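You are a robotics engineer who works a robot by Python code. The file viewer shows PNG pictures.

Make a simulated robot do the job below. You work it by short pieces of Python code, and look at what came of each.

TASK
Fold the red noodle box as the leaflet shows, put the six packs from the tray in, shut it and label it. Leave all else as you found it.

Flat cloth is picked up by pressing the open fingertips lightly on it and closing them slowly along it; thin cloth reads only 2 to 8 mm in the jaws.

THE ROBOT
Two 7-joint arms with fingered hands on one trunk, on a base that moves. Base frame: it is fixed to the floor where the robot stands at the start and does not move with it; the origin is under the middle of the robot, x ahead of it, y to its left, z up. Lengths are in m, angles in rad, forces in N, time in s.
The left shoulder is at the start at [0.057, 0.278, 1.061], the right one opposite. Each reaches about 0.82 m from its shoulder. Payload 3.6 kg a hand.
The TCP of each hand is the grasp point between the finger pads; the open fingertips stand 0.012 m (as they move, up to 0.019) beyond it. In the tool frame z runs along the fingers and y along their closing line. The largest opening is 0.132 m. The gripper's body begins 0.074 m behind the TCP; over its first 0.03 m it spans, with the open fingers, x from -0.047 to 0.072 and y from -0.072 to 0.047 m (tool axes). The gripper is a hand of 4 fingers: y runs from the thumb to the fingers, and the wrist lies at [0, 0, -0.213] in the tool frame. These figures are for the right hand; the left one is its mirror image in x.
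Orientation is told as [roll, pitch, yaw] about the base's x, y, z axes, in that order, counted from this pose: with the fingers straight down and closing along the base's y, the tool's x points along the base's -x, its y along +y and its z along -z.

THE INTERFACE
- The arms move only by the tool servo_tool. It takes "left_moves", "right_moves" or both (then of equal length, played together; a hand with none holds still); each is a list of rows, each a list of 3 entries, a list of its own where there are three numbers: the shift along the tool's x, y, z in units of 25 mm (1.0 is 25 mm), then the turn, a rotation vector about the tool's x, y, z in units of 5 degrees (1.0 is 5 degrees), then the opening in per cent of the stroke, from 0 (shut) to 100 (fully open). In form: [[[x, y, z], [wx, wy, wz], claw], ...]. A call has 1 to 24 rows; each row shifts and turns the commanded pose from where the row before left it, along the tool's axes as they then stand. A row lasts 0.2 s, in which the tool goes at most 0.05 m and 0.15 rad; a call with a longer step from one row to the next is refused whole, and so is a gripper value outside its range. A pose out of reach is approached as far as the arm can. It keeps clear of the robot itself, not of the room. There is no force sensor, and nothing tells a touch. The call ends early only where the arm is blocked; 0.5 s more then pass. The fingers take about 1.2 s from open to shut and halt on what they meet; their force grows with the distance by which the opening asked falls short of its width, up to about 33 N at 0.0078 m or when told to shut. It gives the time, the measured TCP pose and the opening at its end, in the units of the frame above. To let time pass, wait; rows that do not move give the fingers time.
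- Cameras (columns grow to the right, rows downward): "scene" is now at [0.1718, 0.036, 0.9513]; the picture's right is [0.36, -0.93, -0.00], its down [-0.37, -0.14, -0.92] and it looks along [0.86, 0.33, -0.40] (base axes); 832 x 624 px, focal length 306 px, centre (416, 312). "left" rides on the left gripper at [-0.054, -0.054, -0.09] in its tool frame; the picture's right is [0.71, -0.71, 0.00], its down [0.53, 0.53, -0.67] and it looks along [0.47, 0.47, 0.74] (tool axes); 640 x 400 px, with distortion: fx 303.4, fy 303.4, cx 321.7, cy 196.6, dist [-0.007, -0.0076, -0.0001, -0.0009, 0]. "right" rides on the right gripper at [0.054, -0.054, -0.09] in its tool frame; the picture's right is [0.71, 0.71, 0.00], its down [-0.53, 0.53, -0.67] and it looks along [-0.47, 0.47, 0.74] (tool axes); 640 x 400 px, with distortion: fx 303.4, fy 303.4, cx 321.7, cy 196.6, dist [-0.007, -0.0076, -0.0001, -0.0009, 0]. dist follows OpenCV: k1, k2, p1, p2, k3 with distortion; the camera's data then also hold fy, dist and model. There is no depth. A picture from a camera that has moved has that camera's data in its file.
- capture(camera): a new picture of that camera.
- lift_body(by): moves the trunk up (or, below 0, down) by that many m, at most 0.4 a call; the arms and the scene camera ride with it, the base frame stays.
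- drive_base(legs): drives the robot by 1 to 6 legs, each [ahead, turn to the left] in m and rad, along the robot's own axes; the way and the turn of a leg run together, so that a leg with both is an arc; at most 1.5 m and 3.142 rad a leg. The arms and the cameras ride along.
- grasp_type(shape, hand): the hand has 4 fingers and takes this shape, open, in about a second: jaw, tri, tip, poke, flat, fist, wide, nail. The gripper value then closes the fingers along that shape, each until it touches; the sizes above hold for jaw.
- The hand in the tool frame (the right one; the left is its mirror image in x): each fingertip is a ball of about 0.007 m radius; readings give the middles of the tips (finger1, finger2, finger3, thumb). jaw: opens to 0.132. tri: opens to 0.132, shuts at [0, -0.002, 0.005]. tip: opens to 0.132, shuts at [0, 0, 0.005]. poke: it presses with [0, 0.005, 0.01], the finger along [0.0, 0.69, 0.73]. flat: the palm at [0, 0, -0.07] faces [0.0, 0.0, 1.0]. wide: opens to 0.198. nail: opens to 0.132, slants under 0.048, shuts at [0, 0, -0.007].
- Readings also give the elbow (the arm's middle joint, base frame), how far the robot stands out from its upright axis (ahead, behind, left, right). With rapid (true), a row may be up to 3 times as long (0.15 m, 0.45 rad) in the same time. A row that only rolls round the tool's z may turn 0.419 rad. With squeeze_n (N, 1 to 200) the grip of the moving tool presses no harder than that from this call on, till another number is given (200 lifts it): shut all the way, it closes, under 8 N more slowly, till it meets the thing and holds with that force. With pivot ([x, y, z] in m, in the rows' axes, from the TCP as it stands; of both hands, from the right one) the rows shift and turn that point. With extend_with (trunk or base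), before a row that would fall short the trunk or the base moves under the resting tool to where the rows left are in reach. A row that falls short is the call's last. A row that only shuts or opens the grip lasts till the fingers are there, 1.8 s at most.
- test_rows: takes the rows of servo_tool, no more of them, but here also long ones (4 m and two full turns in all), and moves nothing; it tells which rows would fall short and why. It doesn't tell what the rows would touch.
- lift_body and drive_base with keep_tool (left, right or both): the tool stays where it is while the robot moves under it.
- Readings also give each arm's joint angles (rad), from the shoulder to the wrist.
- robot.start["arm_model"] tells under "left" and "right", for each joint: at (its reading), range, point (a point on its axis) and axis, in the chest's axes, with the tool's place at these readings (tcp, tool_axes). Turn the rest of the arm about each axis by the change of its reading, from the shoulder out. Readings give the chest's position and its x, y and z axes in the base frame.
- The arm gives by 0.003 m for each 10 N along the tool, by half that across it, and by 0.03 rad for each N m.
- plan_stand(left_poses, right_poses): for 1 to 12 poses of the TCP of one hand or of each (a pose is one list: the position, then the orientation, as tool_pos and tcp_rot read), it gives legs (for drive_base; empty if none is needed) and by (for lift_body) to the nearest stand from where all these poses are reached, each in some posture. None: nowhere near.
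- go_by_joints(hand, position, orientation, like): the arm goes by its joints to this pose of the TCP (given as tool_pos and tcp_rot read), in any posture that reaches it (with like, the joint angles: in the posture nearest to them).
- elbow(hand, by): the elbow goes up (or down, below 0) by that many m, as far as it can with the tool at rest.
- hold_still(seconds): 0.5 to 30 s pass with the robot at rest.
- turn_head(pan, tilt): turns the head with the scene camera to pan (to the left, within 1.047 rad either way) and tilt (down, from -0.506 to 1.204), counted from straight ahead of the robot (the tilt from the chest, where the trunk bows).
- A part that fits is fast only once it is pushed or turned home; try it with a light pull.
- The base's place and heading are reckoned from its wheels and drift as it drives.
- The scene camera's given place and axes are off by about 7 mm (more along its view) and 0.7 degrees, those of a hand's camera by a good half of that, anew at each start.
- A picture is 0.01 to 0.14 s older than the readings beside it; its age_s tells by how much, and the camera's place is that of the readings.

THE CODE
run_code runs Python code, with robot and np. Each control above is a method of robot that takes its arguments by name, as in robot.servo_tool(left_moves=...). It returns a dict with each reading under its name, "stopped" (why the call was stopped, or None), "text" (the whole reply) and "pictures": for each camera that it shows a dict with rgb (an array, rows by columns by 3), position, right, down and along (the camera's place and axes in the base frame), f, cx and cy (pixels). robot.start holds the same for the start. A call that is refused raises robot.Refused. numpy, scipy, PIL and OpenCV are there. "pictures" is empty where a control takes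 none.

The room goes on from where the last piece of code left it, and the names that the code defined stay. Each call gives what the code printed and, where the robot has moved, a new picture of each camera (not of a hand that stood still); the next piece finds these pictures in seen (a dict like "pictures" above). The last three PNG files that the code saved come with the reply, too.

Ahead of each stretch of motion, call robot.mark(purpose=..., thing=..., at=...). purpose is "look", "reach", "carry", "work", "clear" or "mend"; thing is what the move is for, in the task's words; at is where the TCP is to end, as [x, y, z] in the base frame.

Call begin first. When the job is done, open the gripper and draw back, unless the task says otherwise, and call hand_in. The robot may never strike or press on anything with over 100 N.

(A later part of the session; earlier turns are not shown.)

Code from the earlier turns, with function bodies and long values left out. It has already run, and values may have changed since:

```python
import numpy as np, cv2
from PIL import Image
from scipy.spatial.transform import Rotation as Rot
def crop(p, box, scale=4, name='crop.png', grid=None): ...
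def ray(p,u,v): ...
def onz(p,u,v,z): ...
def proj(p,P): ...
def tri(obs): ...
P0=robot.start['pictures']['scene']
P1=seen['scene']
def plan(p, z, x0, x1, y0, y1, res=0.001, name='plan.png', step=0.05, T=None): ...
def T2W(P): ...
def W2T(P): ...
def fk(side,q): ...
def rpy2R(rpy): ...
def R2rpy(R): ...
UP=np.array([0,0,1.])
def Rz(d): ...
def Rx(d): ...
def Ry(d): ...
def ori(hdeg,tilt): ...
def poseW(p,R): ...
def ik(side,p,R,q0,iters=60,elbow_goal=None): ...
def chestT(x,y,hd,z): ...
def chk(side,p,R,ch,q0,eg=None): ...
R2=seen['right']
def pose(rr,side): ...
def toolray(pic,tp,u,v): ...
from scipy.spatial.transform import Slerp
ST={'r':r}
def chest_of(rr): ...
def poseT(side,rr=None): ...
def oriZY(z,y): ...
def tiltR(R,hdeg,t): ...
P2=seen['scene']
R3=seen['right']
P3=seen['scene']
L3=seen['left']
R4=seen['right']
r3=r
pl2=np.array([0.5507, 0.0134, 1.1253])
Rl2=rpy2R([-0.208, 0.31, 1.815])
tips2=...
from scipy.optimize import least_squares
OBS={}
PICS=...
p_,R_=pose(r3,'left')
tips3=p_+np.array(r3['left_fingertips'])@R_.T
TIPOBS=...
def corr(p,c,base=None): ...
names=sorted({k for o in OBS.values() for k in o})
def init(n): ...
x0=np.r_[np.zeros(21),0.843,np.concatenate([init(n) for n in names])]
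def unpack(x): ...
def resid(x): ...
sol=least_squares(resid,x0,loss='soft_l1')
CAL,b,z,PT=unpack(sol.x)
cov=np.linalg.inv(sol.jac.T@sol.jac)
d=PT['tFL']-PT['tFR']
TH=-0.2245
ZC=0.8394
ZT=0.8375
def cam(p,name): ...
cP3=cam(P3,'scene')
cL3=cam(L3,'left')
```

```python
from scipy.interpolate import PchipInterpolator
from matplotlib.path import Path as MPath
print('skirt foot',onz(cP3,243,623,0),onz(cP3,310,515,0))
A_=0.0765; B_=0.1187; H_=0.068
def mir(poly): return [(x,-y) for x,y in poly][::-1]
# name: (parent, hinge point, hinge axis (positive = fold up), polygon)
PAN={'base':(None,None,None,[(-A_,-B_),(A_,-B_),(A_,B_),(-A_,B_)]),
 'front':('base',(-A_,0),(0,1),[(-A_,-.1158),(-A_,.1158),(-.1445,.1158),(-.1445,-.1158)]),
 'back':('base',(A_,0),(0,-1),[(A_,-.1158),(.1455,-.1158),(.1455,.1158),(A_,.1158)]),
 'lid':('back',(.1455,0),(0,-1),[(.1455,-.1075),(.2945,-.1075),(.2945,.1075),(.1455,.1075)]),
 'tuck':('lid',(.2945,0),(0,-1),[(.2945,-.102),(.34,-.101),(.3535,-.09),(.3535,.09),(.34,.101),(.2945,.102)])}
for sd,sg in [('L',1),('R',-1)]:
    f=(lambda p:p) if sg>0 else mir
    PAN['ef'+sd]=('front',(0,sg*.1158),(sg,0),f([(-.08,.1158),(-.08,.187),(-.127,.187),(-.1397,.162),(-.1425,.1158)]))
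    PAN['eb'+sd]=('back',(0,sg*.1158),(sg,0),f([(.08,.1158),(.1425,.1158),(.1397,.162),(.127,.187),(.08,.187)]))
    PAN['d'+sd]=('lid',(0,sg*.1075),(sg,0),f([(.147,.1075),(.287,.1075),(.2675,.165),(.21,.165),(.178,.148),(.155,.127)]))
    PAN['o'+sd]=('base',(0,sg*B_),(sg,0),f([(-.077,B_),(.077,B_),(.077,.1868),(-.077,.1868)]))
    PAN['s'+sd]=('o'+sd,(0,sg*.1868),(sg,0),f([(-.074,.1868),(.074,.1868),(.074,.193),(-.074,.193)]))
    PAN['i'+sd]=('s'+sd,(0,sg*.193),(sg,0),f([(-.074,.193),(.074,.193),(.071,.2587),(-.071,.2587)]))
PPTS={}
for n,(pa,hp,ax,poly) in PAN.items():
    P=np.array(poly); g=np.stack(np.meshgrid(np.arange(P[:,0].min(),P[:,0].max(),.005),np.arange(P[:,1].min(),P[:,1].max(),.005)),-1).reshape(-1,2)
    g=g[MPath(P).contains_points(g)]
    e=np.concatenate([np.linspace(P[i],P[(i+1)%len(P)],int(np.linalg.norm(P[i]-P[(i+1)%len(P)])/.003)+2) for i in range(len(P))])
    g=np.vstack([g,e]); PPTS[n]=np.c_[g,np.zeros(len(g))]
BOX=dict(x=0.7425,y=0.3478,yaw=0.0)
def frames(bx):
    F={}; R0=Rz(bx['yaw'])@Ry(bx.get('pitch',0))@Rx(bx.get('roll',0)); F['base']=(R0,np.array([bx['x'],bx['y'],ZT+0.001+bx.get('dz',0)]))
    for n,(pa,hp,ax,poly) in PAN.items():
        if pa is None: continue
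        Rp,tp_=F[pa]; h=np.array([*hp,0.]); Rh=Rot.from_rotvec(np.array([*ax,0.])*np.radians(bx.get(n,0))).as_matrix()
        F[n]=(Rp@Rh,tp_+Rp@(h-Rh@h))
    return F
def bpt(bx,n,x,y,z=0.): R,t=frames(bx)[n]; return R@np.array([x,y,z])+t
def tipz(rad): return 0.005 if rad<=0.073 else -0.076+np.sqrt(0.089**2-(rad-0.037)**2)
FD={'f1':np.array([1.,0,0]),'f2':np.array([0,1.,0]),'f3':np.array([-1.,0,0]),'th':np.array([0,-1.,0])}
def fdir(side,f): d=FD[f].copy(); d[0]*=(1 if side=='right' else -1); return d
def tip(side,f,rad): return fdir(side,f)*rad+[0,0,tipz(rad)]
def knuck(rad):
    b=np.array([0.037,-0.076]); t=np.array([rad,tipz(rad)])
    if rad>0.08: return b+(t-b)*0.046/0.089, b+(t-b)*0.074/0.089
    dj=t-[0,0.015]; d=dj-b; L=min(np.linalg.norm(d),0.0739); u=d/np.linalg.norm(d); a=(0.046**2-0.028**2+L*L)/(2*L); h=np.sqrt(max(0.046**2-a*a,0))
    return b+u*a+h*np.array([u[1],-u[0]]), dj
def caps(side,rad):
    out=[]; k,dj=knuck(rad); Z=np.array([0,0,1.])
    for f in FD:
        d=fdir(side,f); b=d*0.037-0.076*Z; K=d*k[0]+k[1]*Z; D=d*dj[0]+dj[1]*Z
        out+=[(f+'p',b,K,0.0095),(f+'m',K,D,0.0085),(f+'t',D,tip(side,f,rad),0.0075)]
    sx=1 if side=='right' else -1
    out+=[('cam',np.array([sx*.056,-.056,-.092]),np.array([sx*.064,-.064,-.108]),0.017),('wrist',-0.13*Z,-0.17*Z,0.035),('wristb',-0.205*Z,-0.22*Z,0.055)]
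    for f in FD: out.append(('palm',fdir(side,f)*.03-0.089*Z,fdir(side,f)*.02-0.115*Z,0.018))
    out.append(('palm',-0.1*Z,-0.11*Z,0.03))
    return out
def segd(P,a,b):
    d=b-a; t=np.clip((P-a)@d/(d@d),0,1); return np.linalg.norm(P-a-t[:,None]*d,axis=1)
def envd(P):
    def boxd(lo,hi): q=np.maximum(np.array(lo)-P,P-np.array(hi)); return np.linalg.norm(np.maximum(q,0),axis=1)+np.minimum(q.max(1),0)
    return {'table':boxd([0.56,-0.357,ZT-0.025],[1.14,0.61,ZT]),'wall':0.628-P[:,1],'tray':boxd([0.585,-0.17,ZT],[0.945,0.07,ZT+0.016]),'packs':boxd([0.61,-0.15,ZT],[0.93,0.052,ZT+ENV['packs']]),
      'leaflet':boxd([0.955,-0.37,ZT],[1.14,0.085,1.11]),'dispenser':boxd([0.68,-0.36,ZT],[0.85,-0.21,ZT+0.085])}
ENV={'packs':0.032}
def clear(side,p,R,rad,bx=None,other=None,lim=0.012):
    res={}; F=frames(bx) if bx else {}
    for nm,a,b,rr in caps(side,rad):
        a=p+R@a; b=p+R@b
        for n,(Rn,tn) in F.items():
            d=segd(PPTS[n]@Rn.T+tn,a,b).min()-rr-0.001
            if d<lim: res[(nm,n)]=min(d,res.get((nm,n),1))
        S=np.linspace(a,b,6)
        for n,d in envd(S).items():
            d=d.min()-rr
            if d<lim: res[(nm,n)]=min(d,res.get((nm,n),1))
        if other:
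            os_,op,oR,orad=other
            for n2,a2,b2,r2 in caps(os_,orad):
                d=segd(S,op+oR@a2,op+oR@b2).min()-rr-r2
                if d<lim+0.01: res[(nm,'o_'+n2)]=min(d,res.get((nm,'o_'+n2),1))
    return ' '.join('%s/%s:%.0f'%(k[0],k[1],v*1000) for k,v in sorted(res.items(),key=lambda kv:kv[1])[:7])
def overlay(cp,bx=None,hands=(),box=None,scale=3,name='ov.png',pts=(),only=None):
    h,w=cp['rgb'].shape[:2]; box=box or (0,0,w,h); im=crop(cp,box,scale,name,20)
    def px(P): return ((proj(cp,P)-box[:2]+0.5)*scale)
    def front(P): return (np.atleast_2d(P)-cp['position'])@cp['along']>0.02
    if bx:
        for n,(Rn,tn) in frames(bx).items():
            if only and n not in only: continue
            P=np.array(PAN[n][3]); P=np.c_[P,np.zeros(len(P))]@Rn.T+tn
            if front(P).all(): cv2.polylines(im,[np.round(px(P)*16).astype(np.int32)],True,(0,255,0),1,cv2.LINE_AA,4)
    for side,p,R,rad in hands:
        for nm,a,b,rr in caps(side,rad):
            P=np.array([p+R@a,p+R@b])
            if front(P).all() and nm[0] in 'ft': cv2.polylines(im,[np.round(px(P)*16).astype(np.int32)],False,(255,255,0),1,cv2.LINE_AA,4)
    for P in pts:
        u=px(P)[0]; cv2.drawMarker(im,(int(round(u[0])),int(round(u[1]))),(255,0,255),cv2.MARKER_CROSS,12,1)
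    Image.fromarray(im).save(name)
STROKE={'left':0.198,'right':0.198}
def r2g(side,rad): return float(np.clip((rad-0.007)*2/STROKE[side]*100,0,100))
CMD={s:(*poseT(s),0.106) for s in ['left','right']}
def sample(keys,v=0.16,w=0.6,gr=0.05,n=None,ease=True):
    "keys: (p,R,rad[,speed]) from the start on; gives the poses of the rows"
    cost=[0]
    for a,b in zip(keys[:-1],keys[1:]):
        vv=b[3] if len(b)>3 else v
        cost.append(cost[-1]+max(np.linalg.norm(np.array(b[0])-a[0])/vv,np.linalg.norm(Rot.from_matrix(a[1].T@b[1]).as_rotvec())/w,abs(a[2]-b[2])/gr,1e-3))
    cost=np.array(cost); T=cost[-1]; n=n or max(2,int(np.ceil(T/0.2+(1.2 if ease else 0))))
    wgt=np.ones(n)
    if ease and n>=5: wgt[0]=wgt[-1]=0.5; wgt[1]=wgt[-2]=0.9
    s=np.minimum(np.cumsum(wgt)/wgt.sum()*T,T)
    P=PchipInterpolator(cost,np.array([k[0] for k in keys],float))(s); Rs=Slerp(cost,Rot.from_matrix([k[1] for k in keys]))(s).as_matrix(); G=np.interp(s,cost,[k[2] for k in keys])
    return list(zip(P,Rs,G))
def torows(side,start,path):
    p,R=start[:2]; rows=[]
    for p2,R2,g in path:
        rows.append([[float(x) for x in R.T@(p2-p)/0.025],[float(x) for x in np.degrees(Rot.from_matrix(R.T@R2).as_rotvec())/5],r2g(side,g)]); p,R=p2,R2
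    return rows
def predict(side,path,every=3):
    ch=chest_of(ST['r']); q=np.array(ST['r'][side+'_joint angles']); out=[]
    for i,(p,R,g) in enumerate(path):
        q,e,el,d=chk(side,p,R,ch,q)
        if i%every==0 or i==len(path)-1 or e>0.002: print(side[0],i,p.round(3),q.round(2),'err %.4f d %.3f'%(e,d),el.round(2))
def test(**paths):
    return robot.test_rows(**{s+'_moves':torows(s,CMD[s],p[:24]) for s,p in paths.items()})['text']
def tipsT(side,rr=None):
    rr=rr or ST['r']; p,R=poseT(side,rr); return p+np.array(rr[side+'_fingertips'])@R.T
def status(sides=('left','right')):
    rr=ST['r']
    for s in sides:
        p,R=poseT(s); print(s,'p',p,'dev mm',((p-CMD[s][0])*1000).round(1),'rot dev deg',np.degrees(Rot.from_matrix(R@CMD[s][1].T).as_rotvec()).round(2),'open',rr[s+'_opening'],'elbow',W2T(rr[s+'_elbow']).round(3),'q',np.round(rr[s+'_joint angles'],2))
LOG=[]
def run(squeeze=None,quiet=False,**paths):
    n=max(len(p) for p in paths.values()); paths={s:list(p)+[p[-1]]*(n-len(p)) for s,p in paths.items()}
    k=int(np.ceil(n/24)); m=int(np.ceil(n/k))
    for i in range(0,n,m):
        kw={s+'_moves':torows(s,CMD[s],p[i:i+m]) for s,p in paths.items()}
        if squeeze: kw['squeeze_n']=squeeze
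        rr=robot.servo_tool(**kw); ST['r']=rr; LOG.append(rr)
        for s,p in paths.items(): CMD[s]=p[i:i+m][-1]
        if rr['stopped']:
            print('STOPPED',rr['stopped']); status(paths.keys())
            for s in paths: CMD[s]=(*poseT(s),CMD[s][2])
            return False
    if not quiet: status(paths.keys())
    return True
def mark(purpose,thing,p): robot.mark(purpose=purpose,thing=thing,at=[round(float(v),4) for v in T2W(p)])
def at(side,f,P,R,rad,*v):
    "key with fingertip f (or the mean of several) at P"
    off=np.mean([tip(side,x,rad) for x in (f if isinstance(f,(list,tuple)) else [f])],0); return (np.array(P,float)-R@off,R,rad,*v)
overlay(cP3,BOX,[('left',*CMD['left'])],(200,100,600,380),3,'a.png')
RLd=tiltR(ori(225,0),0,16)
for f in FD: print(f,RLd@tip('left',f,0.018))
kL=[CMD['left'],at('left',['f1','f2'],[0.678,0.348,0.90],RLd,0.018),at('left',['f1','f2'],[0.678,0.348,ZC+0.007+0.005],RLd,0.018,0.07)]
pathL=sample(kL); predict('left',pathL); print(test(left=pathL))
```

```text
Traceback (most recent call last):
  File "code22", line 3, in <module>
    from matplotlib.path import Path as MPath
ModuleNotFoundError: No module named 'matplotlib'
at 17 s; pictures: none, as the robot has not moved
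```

```python
from scipy.interpolate import PchipInterpolator
print('skirt foot',onz(cP3,243,623,0),onz(cP3,310,515,0))
A_=0.0765; B_=0.1187; H_=0.068
def mir(poly): return [(x,-y) for x,y in poly][::-1]
PAN={'base':(None,None,None,[(-A_,-B_),(A_,-B_),(A_,B_),(-A_,B_)]),
 'front':('base',(-A_,0),(0,1),[(-A_,-.1158),(-A_,.1158),(-.1445,.1158),(-.1445,-.1158)]),
 'back':('base',(A_,0),(0,-1),[(A_,-.1158),(.1455,-.1158),(.1455,.1158),(A_,.1158)]),
 'lid':('back',(.1455,0),(0,-1),[(.1455,-.1075),(.2945,-.1075),(.2945,.1075),(.1455,.1075)]),
 'tuck':('lid',(.2945,0),(0,-1),[(.2945,-.102),(.34,-.101),(.3535,-.09),(.3535,.09),(.34,.101),(.2945,.102)])}
for sd,sg in [('L',1),('R',-1)]:
    f=(lambda p:p) if sg>0 else mir
    PAN['ef'+sd]=('front',(0,sg*.1158),(sg,0),f([(-.08,.1158),(-.08,.187),(-.127,.187),(-.1397,.162),(-.1425,.1158)]))
    PAN['eb'+sd]=('back',(0,sg*.1158),(sg,0),f([(.08,.1158),(.1425,.1158),(.1397,.162),(.127,.187),(.08,.187)]))
    PAN['d'+sd]=('lid',(0,sg*.1075),(sg,0),f([(.147,.1075),(.287,.1075),(.2675,.165),(.21,.165),(.178,.148),(.155,.127)]))
    PAN['o'+sd]=('base',(0,sg*B_),(sg,0),f([(-.077,B_),(.077,B_),(.077,.1868),(-.077,.1868)]))
    PAN['s'+sd]=('o'+sd,(0,sg*.1868),(sg,0),f([(-.074,.1868),(.074,.1868),(.074,.193),(-.074,.193)]))
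    PAN['i'+sd]=('s'+sd,(0,sg*.193),(sg,0),f([(-.074,.193),(.074,.193),(.071,.2587),(-.071,.2587)]))
PPTS={}
for n,(pa,hp,ax,poly) in PAN.items():
    P=np.array(poly); g=np.stack(np.meshgrid(np.arange(P[:,0].min(),P[:,0].max(),.005),np.arange(P[:,1].min(),P[:,1].max(),.005)),-1).reshape(-1,2)
    g=np.array([x for x in g if cv2.pointPolygonTest(P.astype(np.float32)*1000,(float(x[0]*1000),float(x[1]*1000)),False)>=0]).reshape(-1,2)
    e=np.concatenate([np.linspace(P[i],P[(i+1)%len(P)],int(np.linalg.norm(P[i]-P[(i+1)%len(P)])/.003)+2) for i in range(len(P))])
    g=np.vstack([g,e]); PPTS[n]=np.c_[g,np.zeros(len(g))]
BOX=dict(x=0.7425,y=0.3478,yaw=0.0)
def frames(bx):
    F={}; R0=Rz(bx['yaw'])@Ry(bx.get('pitch',0))@Rx(bx.get('roll',0)); F['base']=(R0,np.array([bx['x'],bx['y'],ZT+0.001+bx.get('dz',0)]))
    for n,(pa,hp,ax,poly) in PAN.items():
        if pa is None: continue
        Rp,tp_=F[pa]; h=np.array([*hp,0.]); Rh=Rot.from_rotvec(np.array([*ax,0.])*np.radians(bx.get(n,0))).as_matrix()
        F[n]=(Rp@Rh,tp_+Rp@(h-Rh@h))
    return F
def bpt(bx,n,x,y,z=0.): R,t=frames(bx)[n]; return R@np.array([x,y,z])+t
def tipz(rad): return 0.005 if rad<=0.073 else min(0.005,-0.076+np.sqrt(0.089**2-(rad-0.037)**2))
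FD={'f1':np.array([1.,0,0]),'f2':np.array([0,1.,0]),'f3':np.array([-1.,0,0]),'th':np.array([0,-1.,0])}
def fdir(side,f): d=FD[f].copy(); d[0]*=(1 if side=='right' else -1); return d
def tip(side,f,rad): return fdir(side,f)*rad+[0,0,tipz(rad)]
def knuck(rad):
    b=np.array([0.037,-0.076]); t=np.array([rad,tipz(rad)])
    if rad>0.08: return b+(t-b)*0.046/0.089, b+(t-b)*0.074/0.089
    dj=t-[0,0.015]; d=dj-b; L=min(np.linalg.norm(d),0.0739); u=d/np.linalg.norm(d); a=(0.046**2-0.028**2+L*L)/(2*L); h=np.sqrt(max(0.046**2-a*a,0))
    return b+u*a+h*np.array([u[1],-u[0]]), dj
def caps(side,rad):
    out=[]; k,dj=knuck(rad); Z=np.array([0,0,1.])
    for f in FD:
        d=fdir(side,f); b=d*0.037-0.076*Z; K=d*k[0]+k[1]*Z; D=d*dj[0]+dj[1]*Z
        out+=[(f+'p',b,K,0.0095),(f+'m',K,D,0.0085),(f+'t',D,tip(side,f,rad),0.0075)]
    sx=1 if side=='right' else -1
    out+=[('cam',np.array([sx*.056,-.056,-.092]),np.array([sx*.064,-.064,-.108]),0.017),('wrist',-0.13*Z,-0.17*Z,0.035),('wristb',-0.205*Z,-0.22*Z,0.055)]
    for f in FD: out.append(('palm',fdir(side,f)*.03-0.089*Z,fdir(side,f)*.02-0.115*Z,0.018))
    out.append(('palm',-0.1*Z,-0.11*Z,0.03))
    return out
def segd(P,a,b):
    d=b-a; t=np.clip((P-a)@d/(d@d),0,1); return np.linalg.norm(P-a-t[:,None]*d,axis=1)
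def envd(P):
    def boxd(lo,hi): q=np.maximum(np.array(lo)-P,P-np.array(hi)); return np.linalg.norm(np.maximum(q,0),axis=1)+np.minimum(q.max(1),0)
    return {'table':boxd([0.56,-0.357,ZT-0.025],[1.14,0.61,ZT]),'wall':0.628-P[:,1],'tray':boxd([0.585,-0.17,ZT],[0.945,0.07,ZT+0.016]),'packs':boxd([0.61,-0.15,ZT],[0.93,0.052,ZT+ENV['packs']]),
      'leaflet':boxd([0.955,-0.37,ZT],[1.14,0.085,1.11]),'dispenser':boxd([0.68,-0.36,ZT],[0.85,-0.21,ZT+0.085])}
ENV={'packs':0.032}
def clear(side,p,R,rad,bx=None,other=None,lim=0.012):
    res={}; F=frames(bx) if bx else {}
    for nm,a,b,rr in caps(side,rad):
        a=p+R@a; b=p+R@b
        for n,(Rn,tn) in F.items():
            d=segd(PPTS[n]@Rn.T+tn,a,b).min()-rr-0.001
            if d<lim: res[(nm,n)]=min(d,res.get((nm,n),1))
        S=np.linspace(a,b,6)
        for n,d in envd(S).items():
            d=d.min()-rr
            if d<lim: res[(nm,n)]=min(d,res.get((nm,n),1))
        if other:
            os_,op,oR,orad=other[:4]
            for n2,a2,b2,r2 in caps(os_,orad):
                d=segd(S,op+oR@a2,op+oR@b2).min()-rr-r2
                if d<lim+0.01: res[(nm,'o_'+n2)]=min(d,res.get((nm,'o_'+n2),1))
    return ' '.join('%s/%s:%.0f'%(k[0],k[1],v*1000) for k,v in sorted(res.items(),key=lambda kv:kv[1])[:7])
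def overlay(cp,bx=None,hands=(),box=None,scale=3,name='ov.png',pts=(),only=None):
    h,w=cp['rgb'].shape[:2]; box=box or (0,0,w,h); im=crop(cp,box,scale,name,20)
    def px(P): return ((proj(cp,P)-box[:2]+0.5)*scale)
    def front(P): return (np.atleast_2d(P)-cp['position'])@cp['along']>0.02
    if bx:
        for n,(Rn,tn) in frames(bx).items():
            if only and n not in only: continue
            P=np.array(PAN[n][3]); P=np.c_[P,np.zeros(len(P))]@Rn.T+tn
            if front(P).all(): cv2.polylines(im,[np.round(px(P)*16).astype(np.int32)],True,(0,255,0),1,cv2.LINE_AA,4)
    for side,p,R,rad in hands:
        for nm,a,b,rr in caps(side,rad):
            P=np.array([p+R@a,p+R@b])
            if front(P).all() and nm[0] in 'ft': cv2.polylines(im,[np.round(px(P)*16).astype(np.int32)],False,(255,255,0),1,cv2.LINE_AA,4)
    for P in pts:
        u=px(P)[0]; cv2.drawMarker(im,(int(round(u[0])),int(round(u[1]))),(255,0,255),cv2.MARKER_CROSS,12,1)
    Image.fromarray(im).save(name)
STROKE={'left':0.198,'right':0.198}
def r2g(side,rad): return float(np.clip((rad-0.007)*2/STROKE[side]*100,0,100))
CMD={s:(*poseT(s),0.106) for s in ['left','right']}
def sample(keys,v=0.16,w=0.6,gr=0.05,n=None,ease=True):
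    "keys: (p,R,rad[,speed]) from the start on; gives the poses of the rows"
    cost=[0]
    for a,b in zip(keys[:-1],keys[1:]):
        vv=b[3] if len(b)>3 else v
        cost.append(cost[-1]+max(np.linalg.norm(np.array(b[0])-a[0])/vv,np.linalg.norm(Rot.from_matrix(a[1].T@b[1]).as_rotvec())/w,abs(a[2]-b[2])/gr,1e-3))
    cost=np.array(cost); T=cost[-1]; n=n or max(2,int(np.ceil(T/0.2+(1.2 if ease else 0))))
    wgt=np.ones(n)
    if ease and n>=5: wgt[0]=wgt[-1]=0.5; wgt[1]=wgt[-2]=0.9
    s=np.minimum(np.cumsum(wgt)/wgt.sum()*T,T)
    P=PchipInterpolator(cost,np.array([k[0] for k in keys],float))(s); Rs=Slerp(cost,Rot.from_matrix([k[1] for k in keys]))(s).as_matrix(); G=np.interp(s,cost,[k[2] for k in keys])
    return list(zip(P,Rs,G))
def torows(side,start,path):
    p,R=start[:2]; rows=[]
    for p2,R2,g in path:
        rows.append([[float(x) for x in R.T@(p2-p)/0.025],[float(x) for x in np.degrees(Rot.from_matrix(R.T@R2).as_rotvec())/5],r2g(side,g)]); p,R=p2,R2
    return rows
def predict(side,path,every=3):
    ch=chest_of(ST['r']); q=np.array(ST['r'][side+'_joint angles']); out=[]
    for i,(p,R,g) in enumerate(path):
        q,e,el,d=chk(side,p,R,ch,q)
        if i%every==0 or i==len(path)-1 or e>0.002: print(side[0],i,p.round(3),q.round(2),'err %.4f d %.3f'%(e,d),el.round(2))
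def test(**paths):
    return robot.test_rows(**{s+'_moves':torows(s,CMD[s],p[:24]) for s,p in paths.items()})['text']
def tipsT(side,rr=None):
    rr=rr or ST['r']; p,R=poseT(side,rr); return p+np.array(rr[side+'_fingertips'])@R.T
def status(sides=('left','right')):
    rr=ST['r']
    for s in sides:
        p,R=poseT(s); print(s,'p',p,'dev mm',((p-CMD[s][0])*1000).round(1),'rot dev deg',np.degrees(Rot.from_matrix(R@CMD[s][1].T).as_rotvec()).round(2),'open',rr[s+'_opening'],'elbow',W2T(rr[s+'_elbow']).round(3),'q',np.round(rr[s+'_joint angles'],2))
LOG=[]
def run(squeeze=None,quiet=False,**paths):
    n=max(len(p) for p in paths.values()); paths={s:list(p)+[p[-1]]*(n-len(p)) for s,p in paths.items()}
    k=int(np.ceil(n/24)); m=int(np.ceil(n/k))
    for i in range(0,n,m):
        kw={s+'_moves':torows(s,CMD[s],p[i:i+m]) for s,p in paths.items()}
        if squeeze: kw['squeeze_n']=squeeze
        rr=robot.servo_tool(**kw); ST['r']=rr; LOG.append(rr)
        for s,p in paths.items(): CMD[s]=p[i:i+m][-1]
        if rr['stopped']:
            print('STOPPED',rr['stopped']); status(paths.keys())
            for s in paths: CMD[s]=(*poseT(s),CMD[s][2])
            return False
    if not quiet: status(paths.keys())
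    return True
def mark(purpose,thing,p): robot.mark(purpose=purpose,thing=thing,at=[round(float(v),4) for v in T2W(p)])
def at(side,f,P,R,rad,*v):
    "key with fingertip f (or the mean of several) at P"
    off=np.mean([tip(side,x,rad) for x in (f if isinstance(f,(list,tuple)) else [f])],0); return (np.array(P,float)-R@off,R,rad,*v)
overlay(cP3,BOX,[('left',*CMD['left'])],(200,100,600,380),3,'a.png')
RLd=tiltR(ori(225,0),0,16)
for f in FD: print(f,RLd@tip('left',f,0.018))
kL=[CMD['left'],at('left',['f1','f2'],[0.678,0.348,0.90],RLd,0.018),at('left',['f1','f2'],[0.678,0.348,ZC+0.007+0.005],RLd,0.018,0.07)]
pathL=sample(kL); predict('left',pathL); print(test(left=pathL))
```

```text
skirt foot [0.2895 0.6022 0.    ] [0.5553 0.6046 0.    ]
f1 [-0.0109  0.0127 -0.0083]
f2 [-0.0109 -0.0127 -0.0083]
f3 [ 0.0136 -0.0127 -0.0013]
th [ 0.0136  0.0127 -0.0013]
l 0 [0.658 0.348 1.002] [ 1.18  0.33 -0.86  1.35 -2.16  1.49  1.34] err 0.0002 d 0.505 [0.33 0.49 1.14]
l 3 [0.674 0.348 0.974] [ 1.2   0.26 -0.89  1.19 -2.18  1.43  1.28] err 0.0000 d 0.529 [0.34 0.47 1.14]
l 6 [0.685 0.348 0.941] [ 1.2   0.19 -0.93  1.03 -2.2   1.37  1.21] err 0.0000 d 0.550 [0.35 0.45 1.13]
l 9 [0.689 0.348 0.906] [ 1.2   0.13 -0.96  0.89 -2.21  1.31  1.16] err 0.0000 d 0.566 [0.35 0.43 1.13]
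l 12 [0.689 0.348 0.867] [ 1.16  0.08 -0.98  0.79 -2.23  1.22  1.12] err 0.0000 d 0.577 [0.35 0.41 1.11]
l 13 [0.689 0.348 0.86 ] [ 1.16  0.07 -0.98  0.76 -2.23  1.2   1.11] err 0.0002 d 0.579 [0.35 0.41 1.11]
every row is in reach
left fingertips at the last pose, as now bent (base frame): [[0.693, 0.272, 0.855], [0.66, 0.13, 0.855], [0.797, 0.099, 0.895], [0.83, 0.242, 0.899]]
at 17 s; pictures: scene, a.png
```

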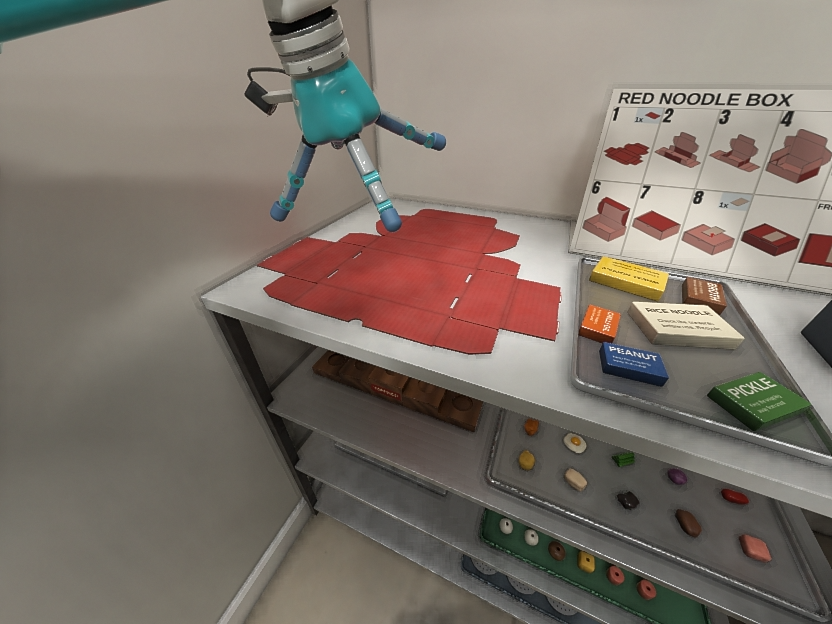

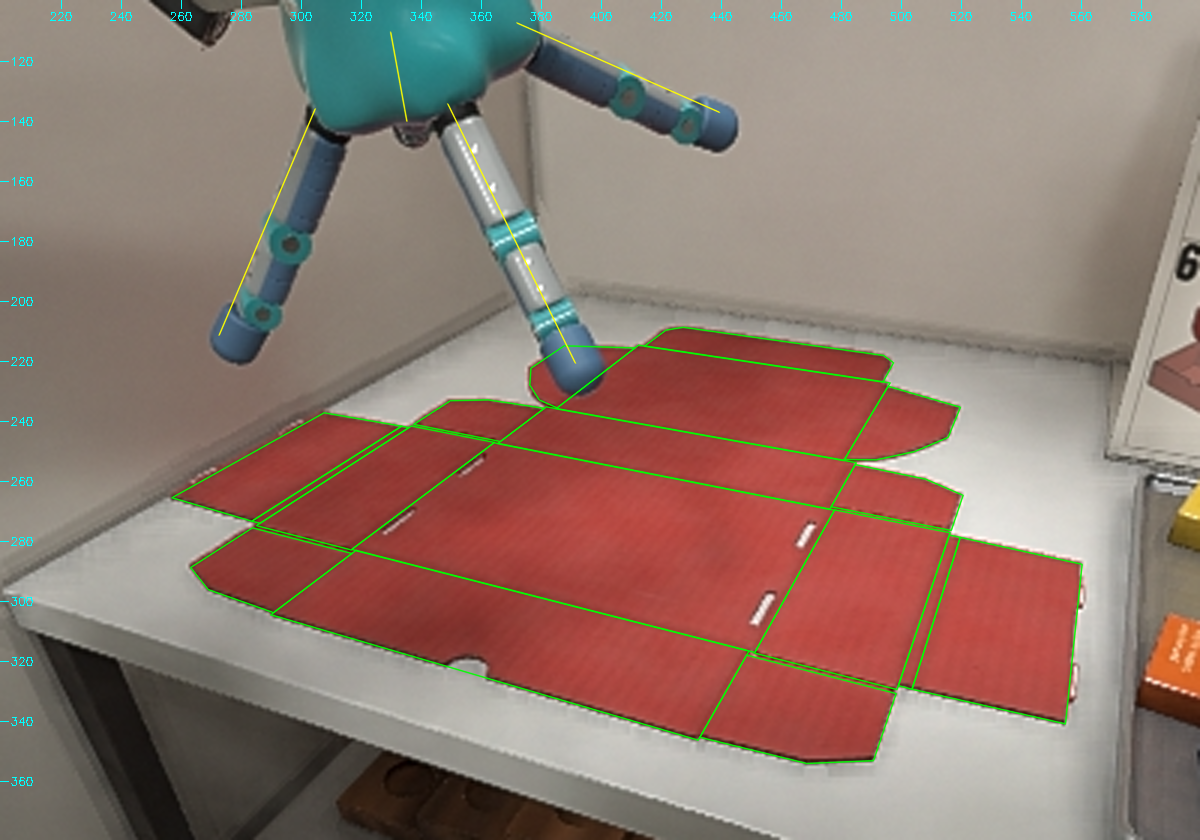

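```python
def hook(side,f,hdeg,tau):
    "orientation with finger f lowest, tool z tilted tau from straight down toward heading hdeg"
    h=np.array([np.cos(np.radians(hdeg)),np.sin(np.radians(hdeg)),0]); t=np.radians(tau)
    z=np.sin(t)*h-np.cos(t)*UP; u=-(np.cos(t)*h+np.sin(t)*UP); d=fdir(side,f)
    return np.stack([u,np.cross(z,u),z],1)@np.stack([d,np.cross([0,0,1.],d),[0,0,1.]],1).T
BX=dict(x=0.5915,y=0.3478,yaw=0)
hold=at('left',['f1','f2'],[0.59,0.375,ZC+0.007],tiltR(ori(225,0),0,30),0.018)
for f in ['f2','f3']:
    print(f); q=np.array(ST['r']['right_joint angles']); q[6]={'f2':1.4,'f3':0}[f]; ch=chest_of(ST['r'])
    for a,lag,tau,hd,dy in [(3,3,72,72,-0.14),(10,5,76,75,-0.125),(25,8,82,80,-0.118),(50,12,88,88,-0.118),(80,15,88,95,-0.118),(100,18,88,100,-0.118),(120,20,88,100,-0.118)]:
        bx=dict(BX,back=a); R=Ry(-(a-lag))@hook('right',f,hd,tau); k=at('right',f,bpt(bx,'lid',0.215,dy,-0.008),R,0.045)
        q,e,el,d=chk('right',k[0],k[1],ch,q)
        print(a,k[0].round(3),'wrist',(k[0]-0.213*R[:,2]).round(3),q.round(2),round(e,4),round(d,3),el.round(2),'|',clear('right',*k,bx,('left',*hold)))
for a in [100,110,120]: print(a,clear('left',*hold,dict(BX,back=a),lim=0.02))
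```

```text
f2
3 [0.81  0.217 0.882] wrist [0.747 0.024 0.948] [ 0.53  0.54 -0.59  1.23  1.73 -0.35  2.08] 0.0 0.524 [ 0.57 -0.19  1.01] | f2p/table:-9 f2m/table:-8 f2t/table:-7 f2m/dR:-6 f2t/dR:-5 f2p/dR:8
10 [0.803 0.229 0.9  ] wrist [0.746 0.029 0.946] [ 0.5   0.46 -0.47  1.21  1.83 -0.42  1.79] 0.0001 0.526 [ 0.55 -0.18  0.99] | f2m/dR:-5 f2t/dR:-4 f2p/dR:-1 f2p/table:4 f2m/table:5 f2t/table:10 f2t/lid:11
25 [0.784 0.231 0.933] wrist [0.74  0.023 0.951] [ 0.44  0.39 -0.33  1.27  1.92 -0.55  1.4 ] 0.0 0.518 [ 0.53 -0.18  0.98] | f2m/dR:-3 f2t/dR:-2 f2p/dR:-2 f2t/lid:5
50 [0.735 0.226 0.975] wrist [0.725 0.014 0.976] [ 0.38  0.4  -0.28  1.44  1.92 -0.69  1.08] 0.0 0.49 [ 0.52 -0.19  0.97] | f2m/dR:-1 f2t/dR:-1 f2p/dR:3 f2t/lid:5
80 [0.659 0.226 0.993] wrist [0.66  0.014 1.013] [ 0.3   0.51 -0.42  1.78  1.62 -0.58  1.02] 0.0 0.424 [ 0.51 -0.23  0.97] | f2m/dR:-1 f2t/dR:-1 f2p/dR:4 f2t/lid:5
100 [0.607 0.226 0.983] wrist [0.605 0.017 1.021] [ 0.25  0.56 -0.54  1.96  1.23 -0.51  1.11] 0.0 0.382 [ 0.51 -0.25  0.97] | f2m/dR:-1 f2t/dR:-0 f2t/lid:5 f2p/dR:5 f1m/dR:10 f1p/dR:12
120 [0.561 0.226 0.955] wrist [0.547 0.017 0.99 ] [ 0.14  0.51 -0.64  2.03  0.92 -0.41  0.97] 0.0 0.366 [ 0.47 -0.26  0.96] | f2m/dR:-1 f2t/dR:-0 f2t/lid:5 f2p/dR:6 f1m/dR:7 f1p/dR:10 f1t/dR:10
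f3
3 [0.81  0.217 0.882] wrist [0.747 0.024 0.948] [ 0.52  0.52 -0.55  1.23  1.69 -0.38  0.52] 0.0 0.524 [ 0.56 -0.19  1.  ] | f3p/table:-9 f3m/table:-8 f3t/table:-7 f3m/dR:-6 f3t/dR:-5 f3p/dR:8
10 [0.803 0.229 0.9  ] wrist [0.746 0.029 0.946] [ 0.49  0.45 -0.45  1.21  1.8  -0.43  0.23] 0.0002 0.526 [ 0.55 -0.18  0.99] | f3m/dR:-5 f3t/dR:-4 f3p/dR:-1 f3p/table:4 f3m/table:5 f3t/table:10 f3t/lid:11
25 [0.784 0.231 0.933] wrist [0.74  0.023 0.951] [ 0.44  0.38 -0.31  1.27  1.9  -0.56 -0.16] 0.0 0.518 [ 0.53 -0.18  0.98] | f3m/dR:-3 f3t/dR:-2 f3p/dR:-2 f3t/lid:5
50 [0.735 0.226 0.975] wrist [0.725 0.014 0.976] [ 0.38  0.39 -0.27  1.44  1.9  -0.7  -0.48] 0.0 0.49 [ 0.52 -0.19  0.97] | f3m/dR:-1 f3t/dR:-1 f3p/dR:3 f3t/lid:5
80 [0.659 0.226 0.993] wrist [0.66  0.014 1.013] [ 0.29  0.5  -0.41  1.78  1.6  -0.59 -0.55] 0.0 0.424 [ 0.51 -0.23  0.97] | f3m/dR:-1 f3t/dR:-1 f3p/dR:4 f3t/lid:5
100 [0.607 0.226 0.983] wrist [0.605 0.017 1.021] [ 0.24  0.54 -0.53  1.96  1.23 -0.53 -0.47] 0.0 0.382 [ 0.5  -0.25  0.97] | f3m/dR:-1 f3t/dR:-0 f3t/lid:5 f3p/dR:5 f2m/dR:10 f2p/dR:12
120 [0.561 0.226 0.955] wrist [0.547 0.017 0.99 ] [ 0.13  0.5  -0.63  2.03  0.94 -0.42 -0.63] 0.0 0.367 [ 0.46 -0.26  0.95] | f3m/dR:-1 f3t/dR:-0 f3t/lid:5 f3p/dR:6 f2m/dR:7 f2p/dR:10 f2t/dR:10
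100 f1t/base:-0 f2t/base:-0 f1t/table:1 f2t/table:1 f1m/base:12 f2m/base:12 tht/base:12
110 f1t/base:-0 f2t/base:-0 f1t/table:1 f2t/table:1 f1m/base:12 f2m/base:12 tht/base:12
120 wristb/tuck:-5 f1t/base:-0 f2t/base:-0 f1t/table:1 f2t/table:1 wristb/lid:7 palm/lid:11
at 17 s; pictures: none, as the robot has not moved
```

```python
Rh0=hook('right','f3',72,66)
kR=[CMD['right'],(np.array([0.66,0.12,1.12]),Slerp([0,1],Rot.from_matrix([CMD['right'][1],Rh0]))(0.5).as_matrix(),0.08),at('right','f3',[0.795,0.135,0.895],Rh0,0.05)]
pathR=sample(kR,v=0.18); print(len(pathR)); predict('right',pathR)
pathL=sample(kL,n=len(pathR))
for i in range(0,len(pathR),3): print(i,clear('right',*pathR[i],BOX,('left',*pathL[i]),lim=0.03))
t=test(left=pathL,right=pathR); print(t)
if 'every row is in reach' in t:
    mark('reach','red noodle box',pathL[-1][0]); run(left=pathL,right=pathR)
    print(ST['r']['left_fingertips'],ST['r']['right_fingertips']); print(tipsT('left'))
```

```text
23
r 0 [0.467 0.157 1.238] [ 1.72  0.6  -0.81  1.95  1.99 -1.91  0.32] err 0.0000 d 0.386 [ 0.64 -0.05  1.33]
r 3 [0.527 0.14  1.21 ] [ 1.5   0.81 -0.74  2.01  1.93 -1.79  0.36] err 0.0000 d 0.372 [ 0.67 -0.13  1.29]
r 6 [0.585 0.127 1.176] [ 1.26  0.98 -0.67  2.01  1.87 -1.62  0.38] err 0.0000 d 0.372 [ 0.67 -0.2   1.24]
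r 9 [0.636 0.121 1.14 ] [ 1.03  1.08 -0.6   1.97  1.82 -1.41  0.42] err 0.0000 d 0.381 [ 0.65 -0.25  1.2 ]
r 12 [0.682 0.12  1.099] [ 0.83  1.11 -0.56  1.91  1.77 -1.18  0.5 ] err 0.0000 d 0.394 [ 0.64 -0.29  1.17]
r 15 [0.725 0.125 1.054] [ 0.66  1.08 -0.54  1.84  1.7  -0.95  0.62] err 0.0000 d 0.410 [ 0.62 -0.3   1.13]
r 18 [0.763 0.133 1.004] [ 0.55  0.99 -0.55  1.75  1.59 -0.71  0.8 ] err 0.0000 d 0.430 [ 0.6  -0.3   1.09]
r 21 [0.795 0.147 0.952] [ 0.48  0.86 -0.58  1.63  1.4  -0.49  1.06] err 0.0000 d 0.454 [ 0.58 -0.28  1.05]
r 22 [0.8   0.15  0.943] [ 0.47  0.83 -0.58  1.61  1.35 -0.46  1.12] err 0.0000 d 0.459 [ 0.58 -0.28  1.05]
0 
3 
6 
9 
12 
15 
18 
21 
every row is in reach
left fingertips at the last pose, as now bent (base frame): [[0.693, 0.272, 0.855], [0.66, 0.13, 0.855], [0.797, 0.099, 0.895], [0.83, 0.242, 0.898]]
right fingertips at the last pose, as now bent (base frame): [[0.824, -0.01, 1.047], [0.892, -0.099, 0.951], [0.781, -0.083, 0.857], [0.712, 0.006, 0.952]]
left p [0.6887 0.3457 0.8597] dev mm [-0.1 -2.3 -0. ] rot dev deg [-0.11  0.05  0.09] open 0.0218 elbow [0.349 0.411 1.112] q [ 1.16  0.07 -1.    0.77 -2.22  1.2   1.12]
right p [0.798  0.1486 0.9434] dev mm [-1.8 -1.4  0.7] rot dev deg [ 0.13 -0.16  0.17] open 0.0848 elbow [ 0.616 -0.287  1.12 ] q [ 0.71  1.04 -1.03  1.64  1.42 -0.15  1.33]
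[[-0.0186, -0.0001, 0.0052], [-0.0003, 0.0175, 0.0055], [0.0173, -0.0001, 0.0049], [0.0003, -0.0176, 0.0046]] [[0.0485, 0.0004, 0.0048], [-0.0001, 0.0484, 0.0044], [-0.049, 0.0002, 0.0056], [0.0002, -0.049, 0.0047]]
[[0.6776 0.3589 0.8511]
 [0.6782 0.3335 0.851 ]
 [0.7019 0.3336 0.8584]
 [0.7021 0.358  0.8587]]
at 23 s; pictures: scene, right, left
```

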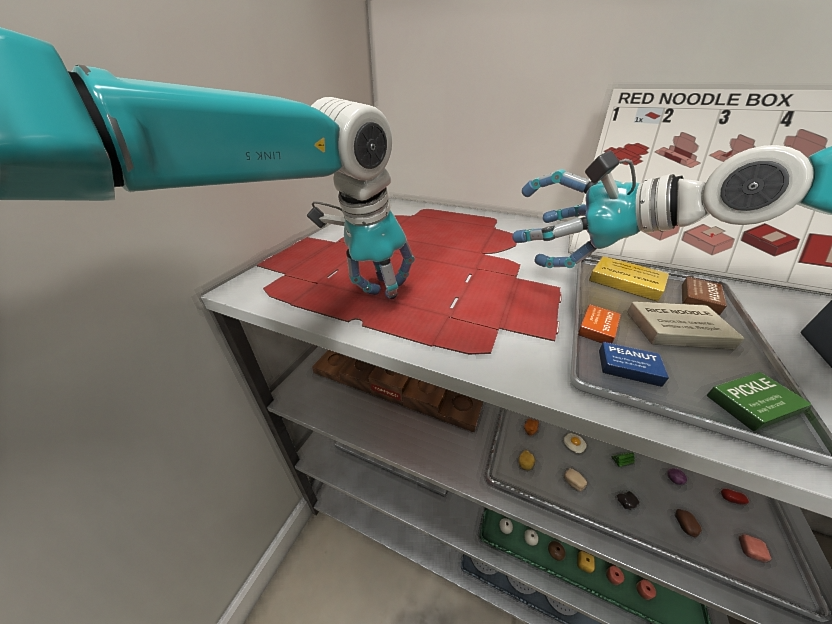

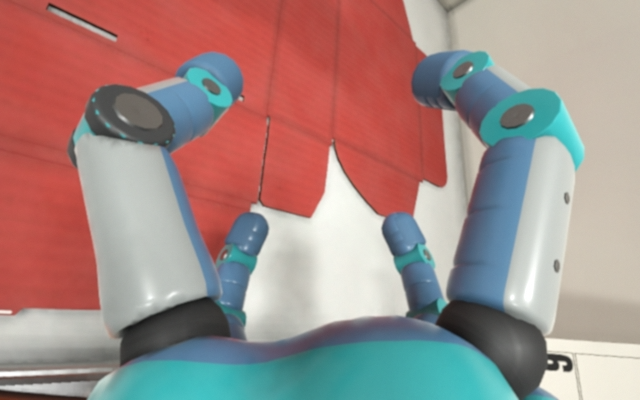

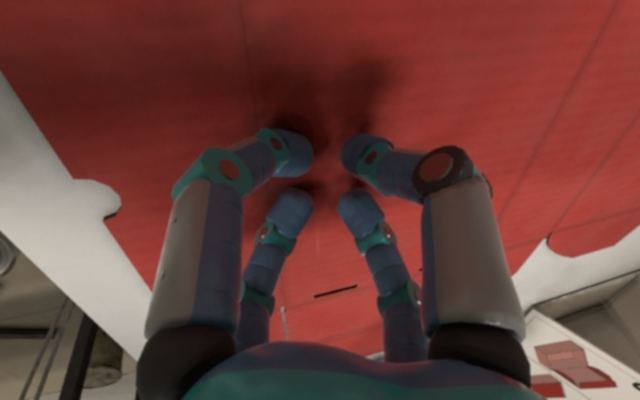

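```python
def sync(*sides):
    for s in sides or ['left','right']: CMD[s]=(*poseT(s),CMD[s][2])
def pics():
    global cS,cL,cR
    cS=cam(seen['scene'],'scene'); cL=cam(seen['left'],'left'); cR=cam(seen['right'],'right')
pics(); HIST=[(cS,cL,cR,ST['r'])]
for nm,c,side,lst in [('R .049',cR,'right',[('th kn',134,111,0,0.009),('th d',211,85,0,0.008),('f1 kn',517,116,1,-0.009),('f1 d',463,70,1,-0.008)]),('L .018',cL,'left',[('f1 kn',231,170,1,-0.009),('f1 d',277,143,1,-0.008),('th kn',436,166,0,-0.009),('th d',371,157,0,-0.008)])]:
    for n,u,v,ax,val in lst:
        o,d=toolray(c,poseT(side),u,v); print(nm,n,o+d*(val-o[ax])/d[ax])
print(knuck(0.049),knuck(0.018))
overlay(cS,BOX,[('left',*poseT('left'),0.018),('right',*poseT('right'),0.049)],(300,140,680,340),4,'a.png')
overlay(cR,BOX,[],None,2,'b.png'); overlay(cL,BOX,[],None,2,'c.png')
sync()
p,R,g=CMD['left']
mark('work','red noodle box',p-[0,0,0.006])
run(left=[(p-[0,0,0.003],R,g),(p-[0,0,0.005],R,g),(p-[0,0,0.006],R,g)]); print(ST['r']['left_fingertips'],tipsT('left'))
```

```text
R .049 th kn [ 0.009  -0.0601 -0.0398]
R .049 th d [ 0.008  -0.0515 -0.0111]
R .049 f1 kn [ 0.0607 -0.009  -0.0419]
R .049 f1 d [ 0.0594 -0.008  -0.0142]
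L .018 f1 kn [-0.0448 -0.009  -0.0342]
L .018 f1 d [-0.0334 -0.008  -0.0076]
L .018 th kn [-0.009  -0.0446 -0.0323]
L .018 th d [-0.008  -0.0267 -0.0087]
(array([ 0.0596, -0.0359]), array([ 0.049, -0.01 ])) (array([ 0.0376, -0.03  ]), array([ 0.018, -0.01 ]))
left p [0.6889 0.3463 0.8589] dev mm [0.2 0.7 5.2] rot dev deg [ 0.08 -0.08  0.02] open 0.0222 elbow [0.353 0.407 1.114] q [ 1.16  0.06 -1.    0.75 -2.22  1.19  1.11]
[[-0.0171, 0.0003, 0.0054], [-0.0003, 0.0165, 0.0049], [0.0173, -0.0001, 0.0049], [0.0003, -0.0176, 0.0046]] [[0.6785 0.3582 0.8503]
 [0.6788 0.3349 0.8509]
 [0.7021 0.3342 0.8576]
 [0.7023 0.3586 0.858 ]]
at 24 s; pictures: scene, a.png, b.png, c.png
```

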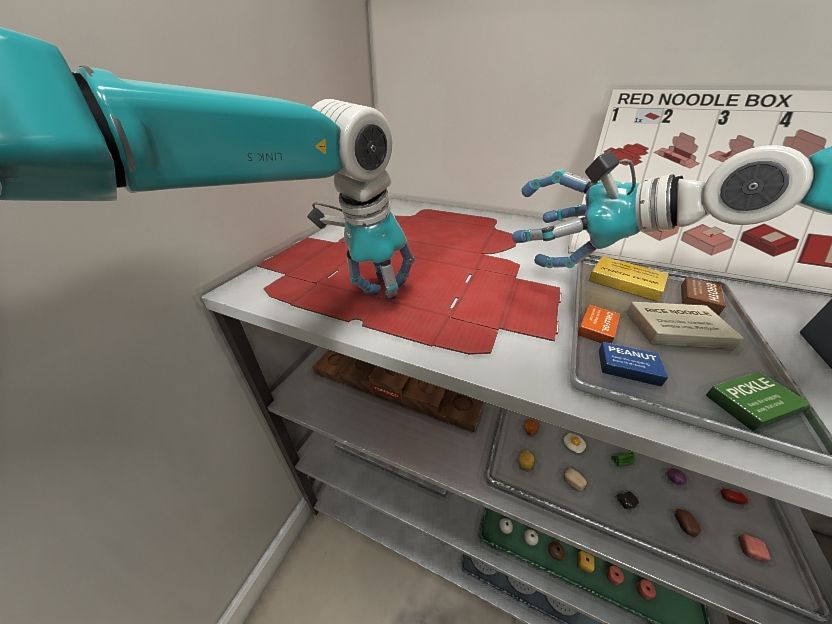

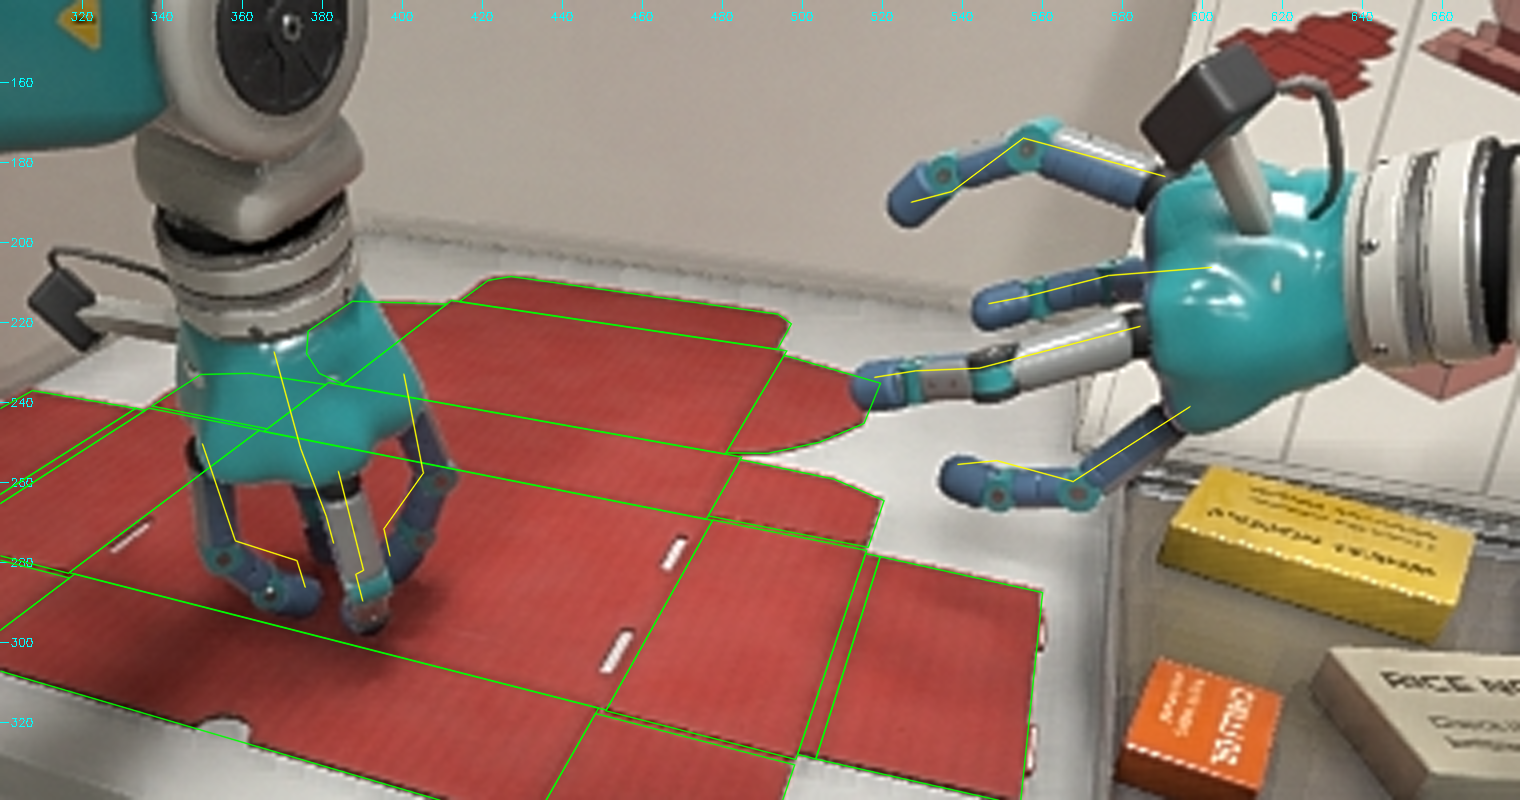

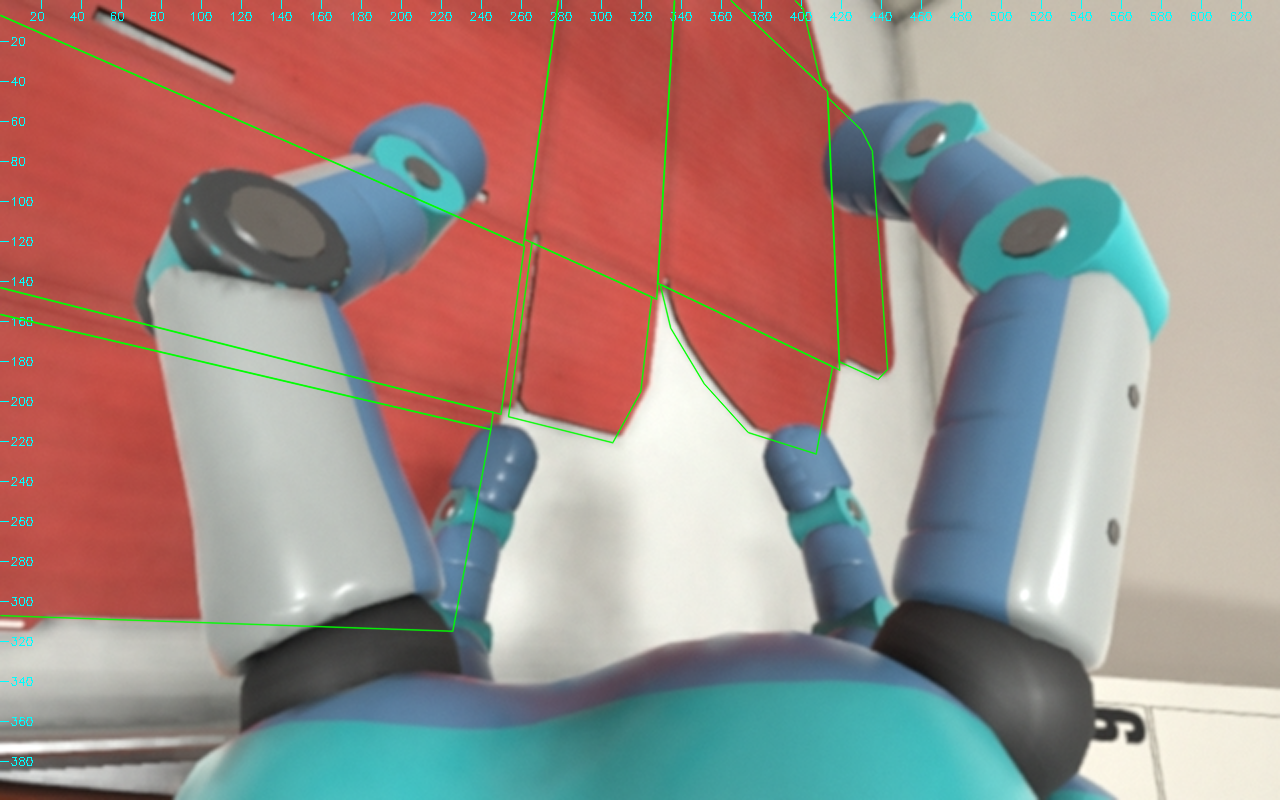

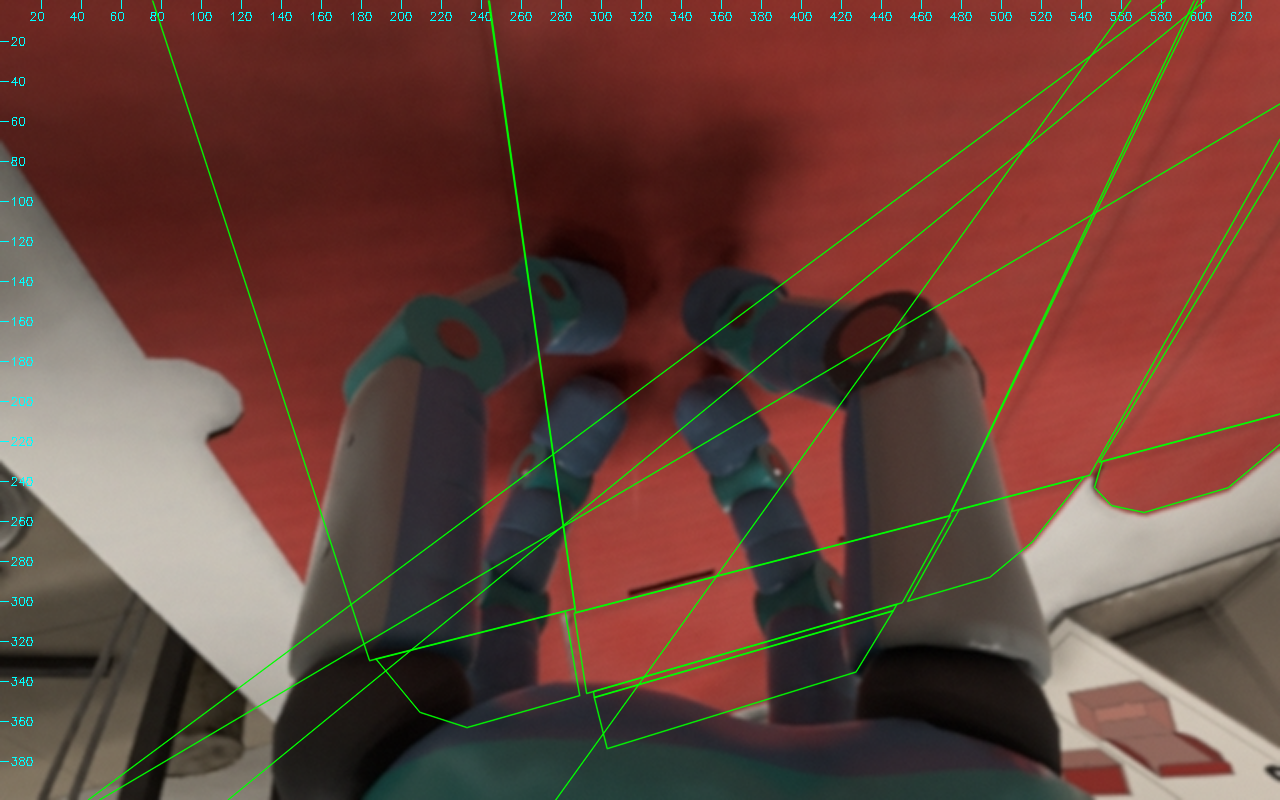

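```python
KT=np.array([[0.007,0.040,-0.032,0.021,-0.007],[0.018,0.0445,-0.033,0.031,-0.007],[0.033,0.054,-0.036,0.045,-0.009],[0.049,0.0605,-0.040,0.057,-0.012],[0.073,0.062,-0.040,0.072,-0.013],[0.09,0.064,-0.039,0.081,-0.018],[0.106,0.070,-0.046,0.092,-0.029]])
def knuck(rad):
    v=[np.interp(rad,KT[:,0],KT[:,i]) for i in range(1,5)]; return np.array(v[:2]),np.array(v[2:])
def caps(side,rad):
    out=[]; k,dj=knuck(rad); Z=np.array([0,0,1.])
    for f in FD:
        d=fdir(side,f); b=d*0.034-0.074*Z; K=d*k[0]+k[1]*Z; D=d*dj[0]+dj[1]*Z
        out+=[(f+'p',b,K,0.0095),(f+'m',K,D,0.0085),(f+'t',D,tip(side,f,rad),0.009)]
    sx=1 if side=='right' else -1
    out+=[('cam',np.array([sx*.056,-.056,-.092]),np.array([sx*.064,-.064,-.108]),0.017),('wrist',-0.13*Z,-0.17*Z,0.037),('wristb',-0.205*Z,-0.22*Z,0.05)]
    for f in FD: out.append(('palm',fdir(side,f)*.03-0.089*Z,fdir(side,f)*.02-0.115*Z,0.018))
    out.append(('palm',-0.1*Z,-0.11*Z,0.03))
    return out
p,R,g=CMD['left']
path=sample([CMD['left'],(p+[-0.003,0,0.003],R,g,0.03),(p+[-0.05,0,0.003],R,g,0.06)])
mark('carry','red noodle box',p+[-0.151,0,0.003])
run(left=path); print(ST['r']['left_fingertips'],tipsT('left'))
```

```text
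left p [0.6386 0.3463 0.8594] dev mm [-0.1  0.6  2.7] rot dev deg [ 0.08 -0.16 -0.02] open 0.0219 elbow [0.314 0.462 1.083] q [ 1.04  0.24 -1.03  1.18 -2.28  1.3   1.3 ]
[[-0.0171, 0.0003, 0.0054], [-0.0003, 0.0165, 0.0049], [0.0173, -0.0001, 0.0049], [0.0003, -0.0176, 0.0046]] [[0.6283 0.3581 0.8508]
 [0.6286 0.3348 0.8514]
 [0.6518 0.3341 0.8581]
 [0.6521 0.3585 0.8585]]
at 25 s; pictures: scene, left
```

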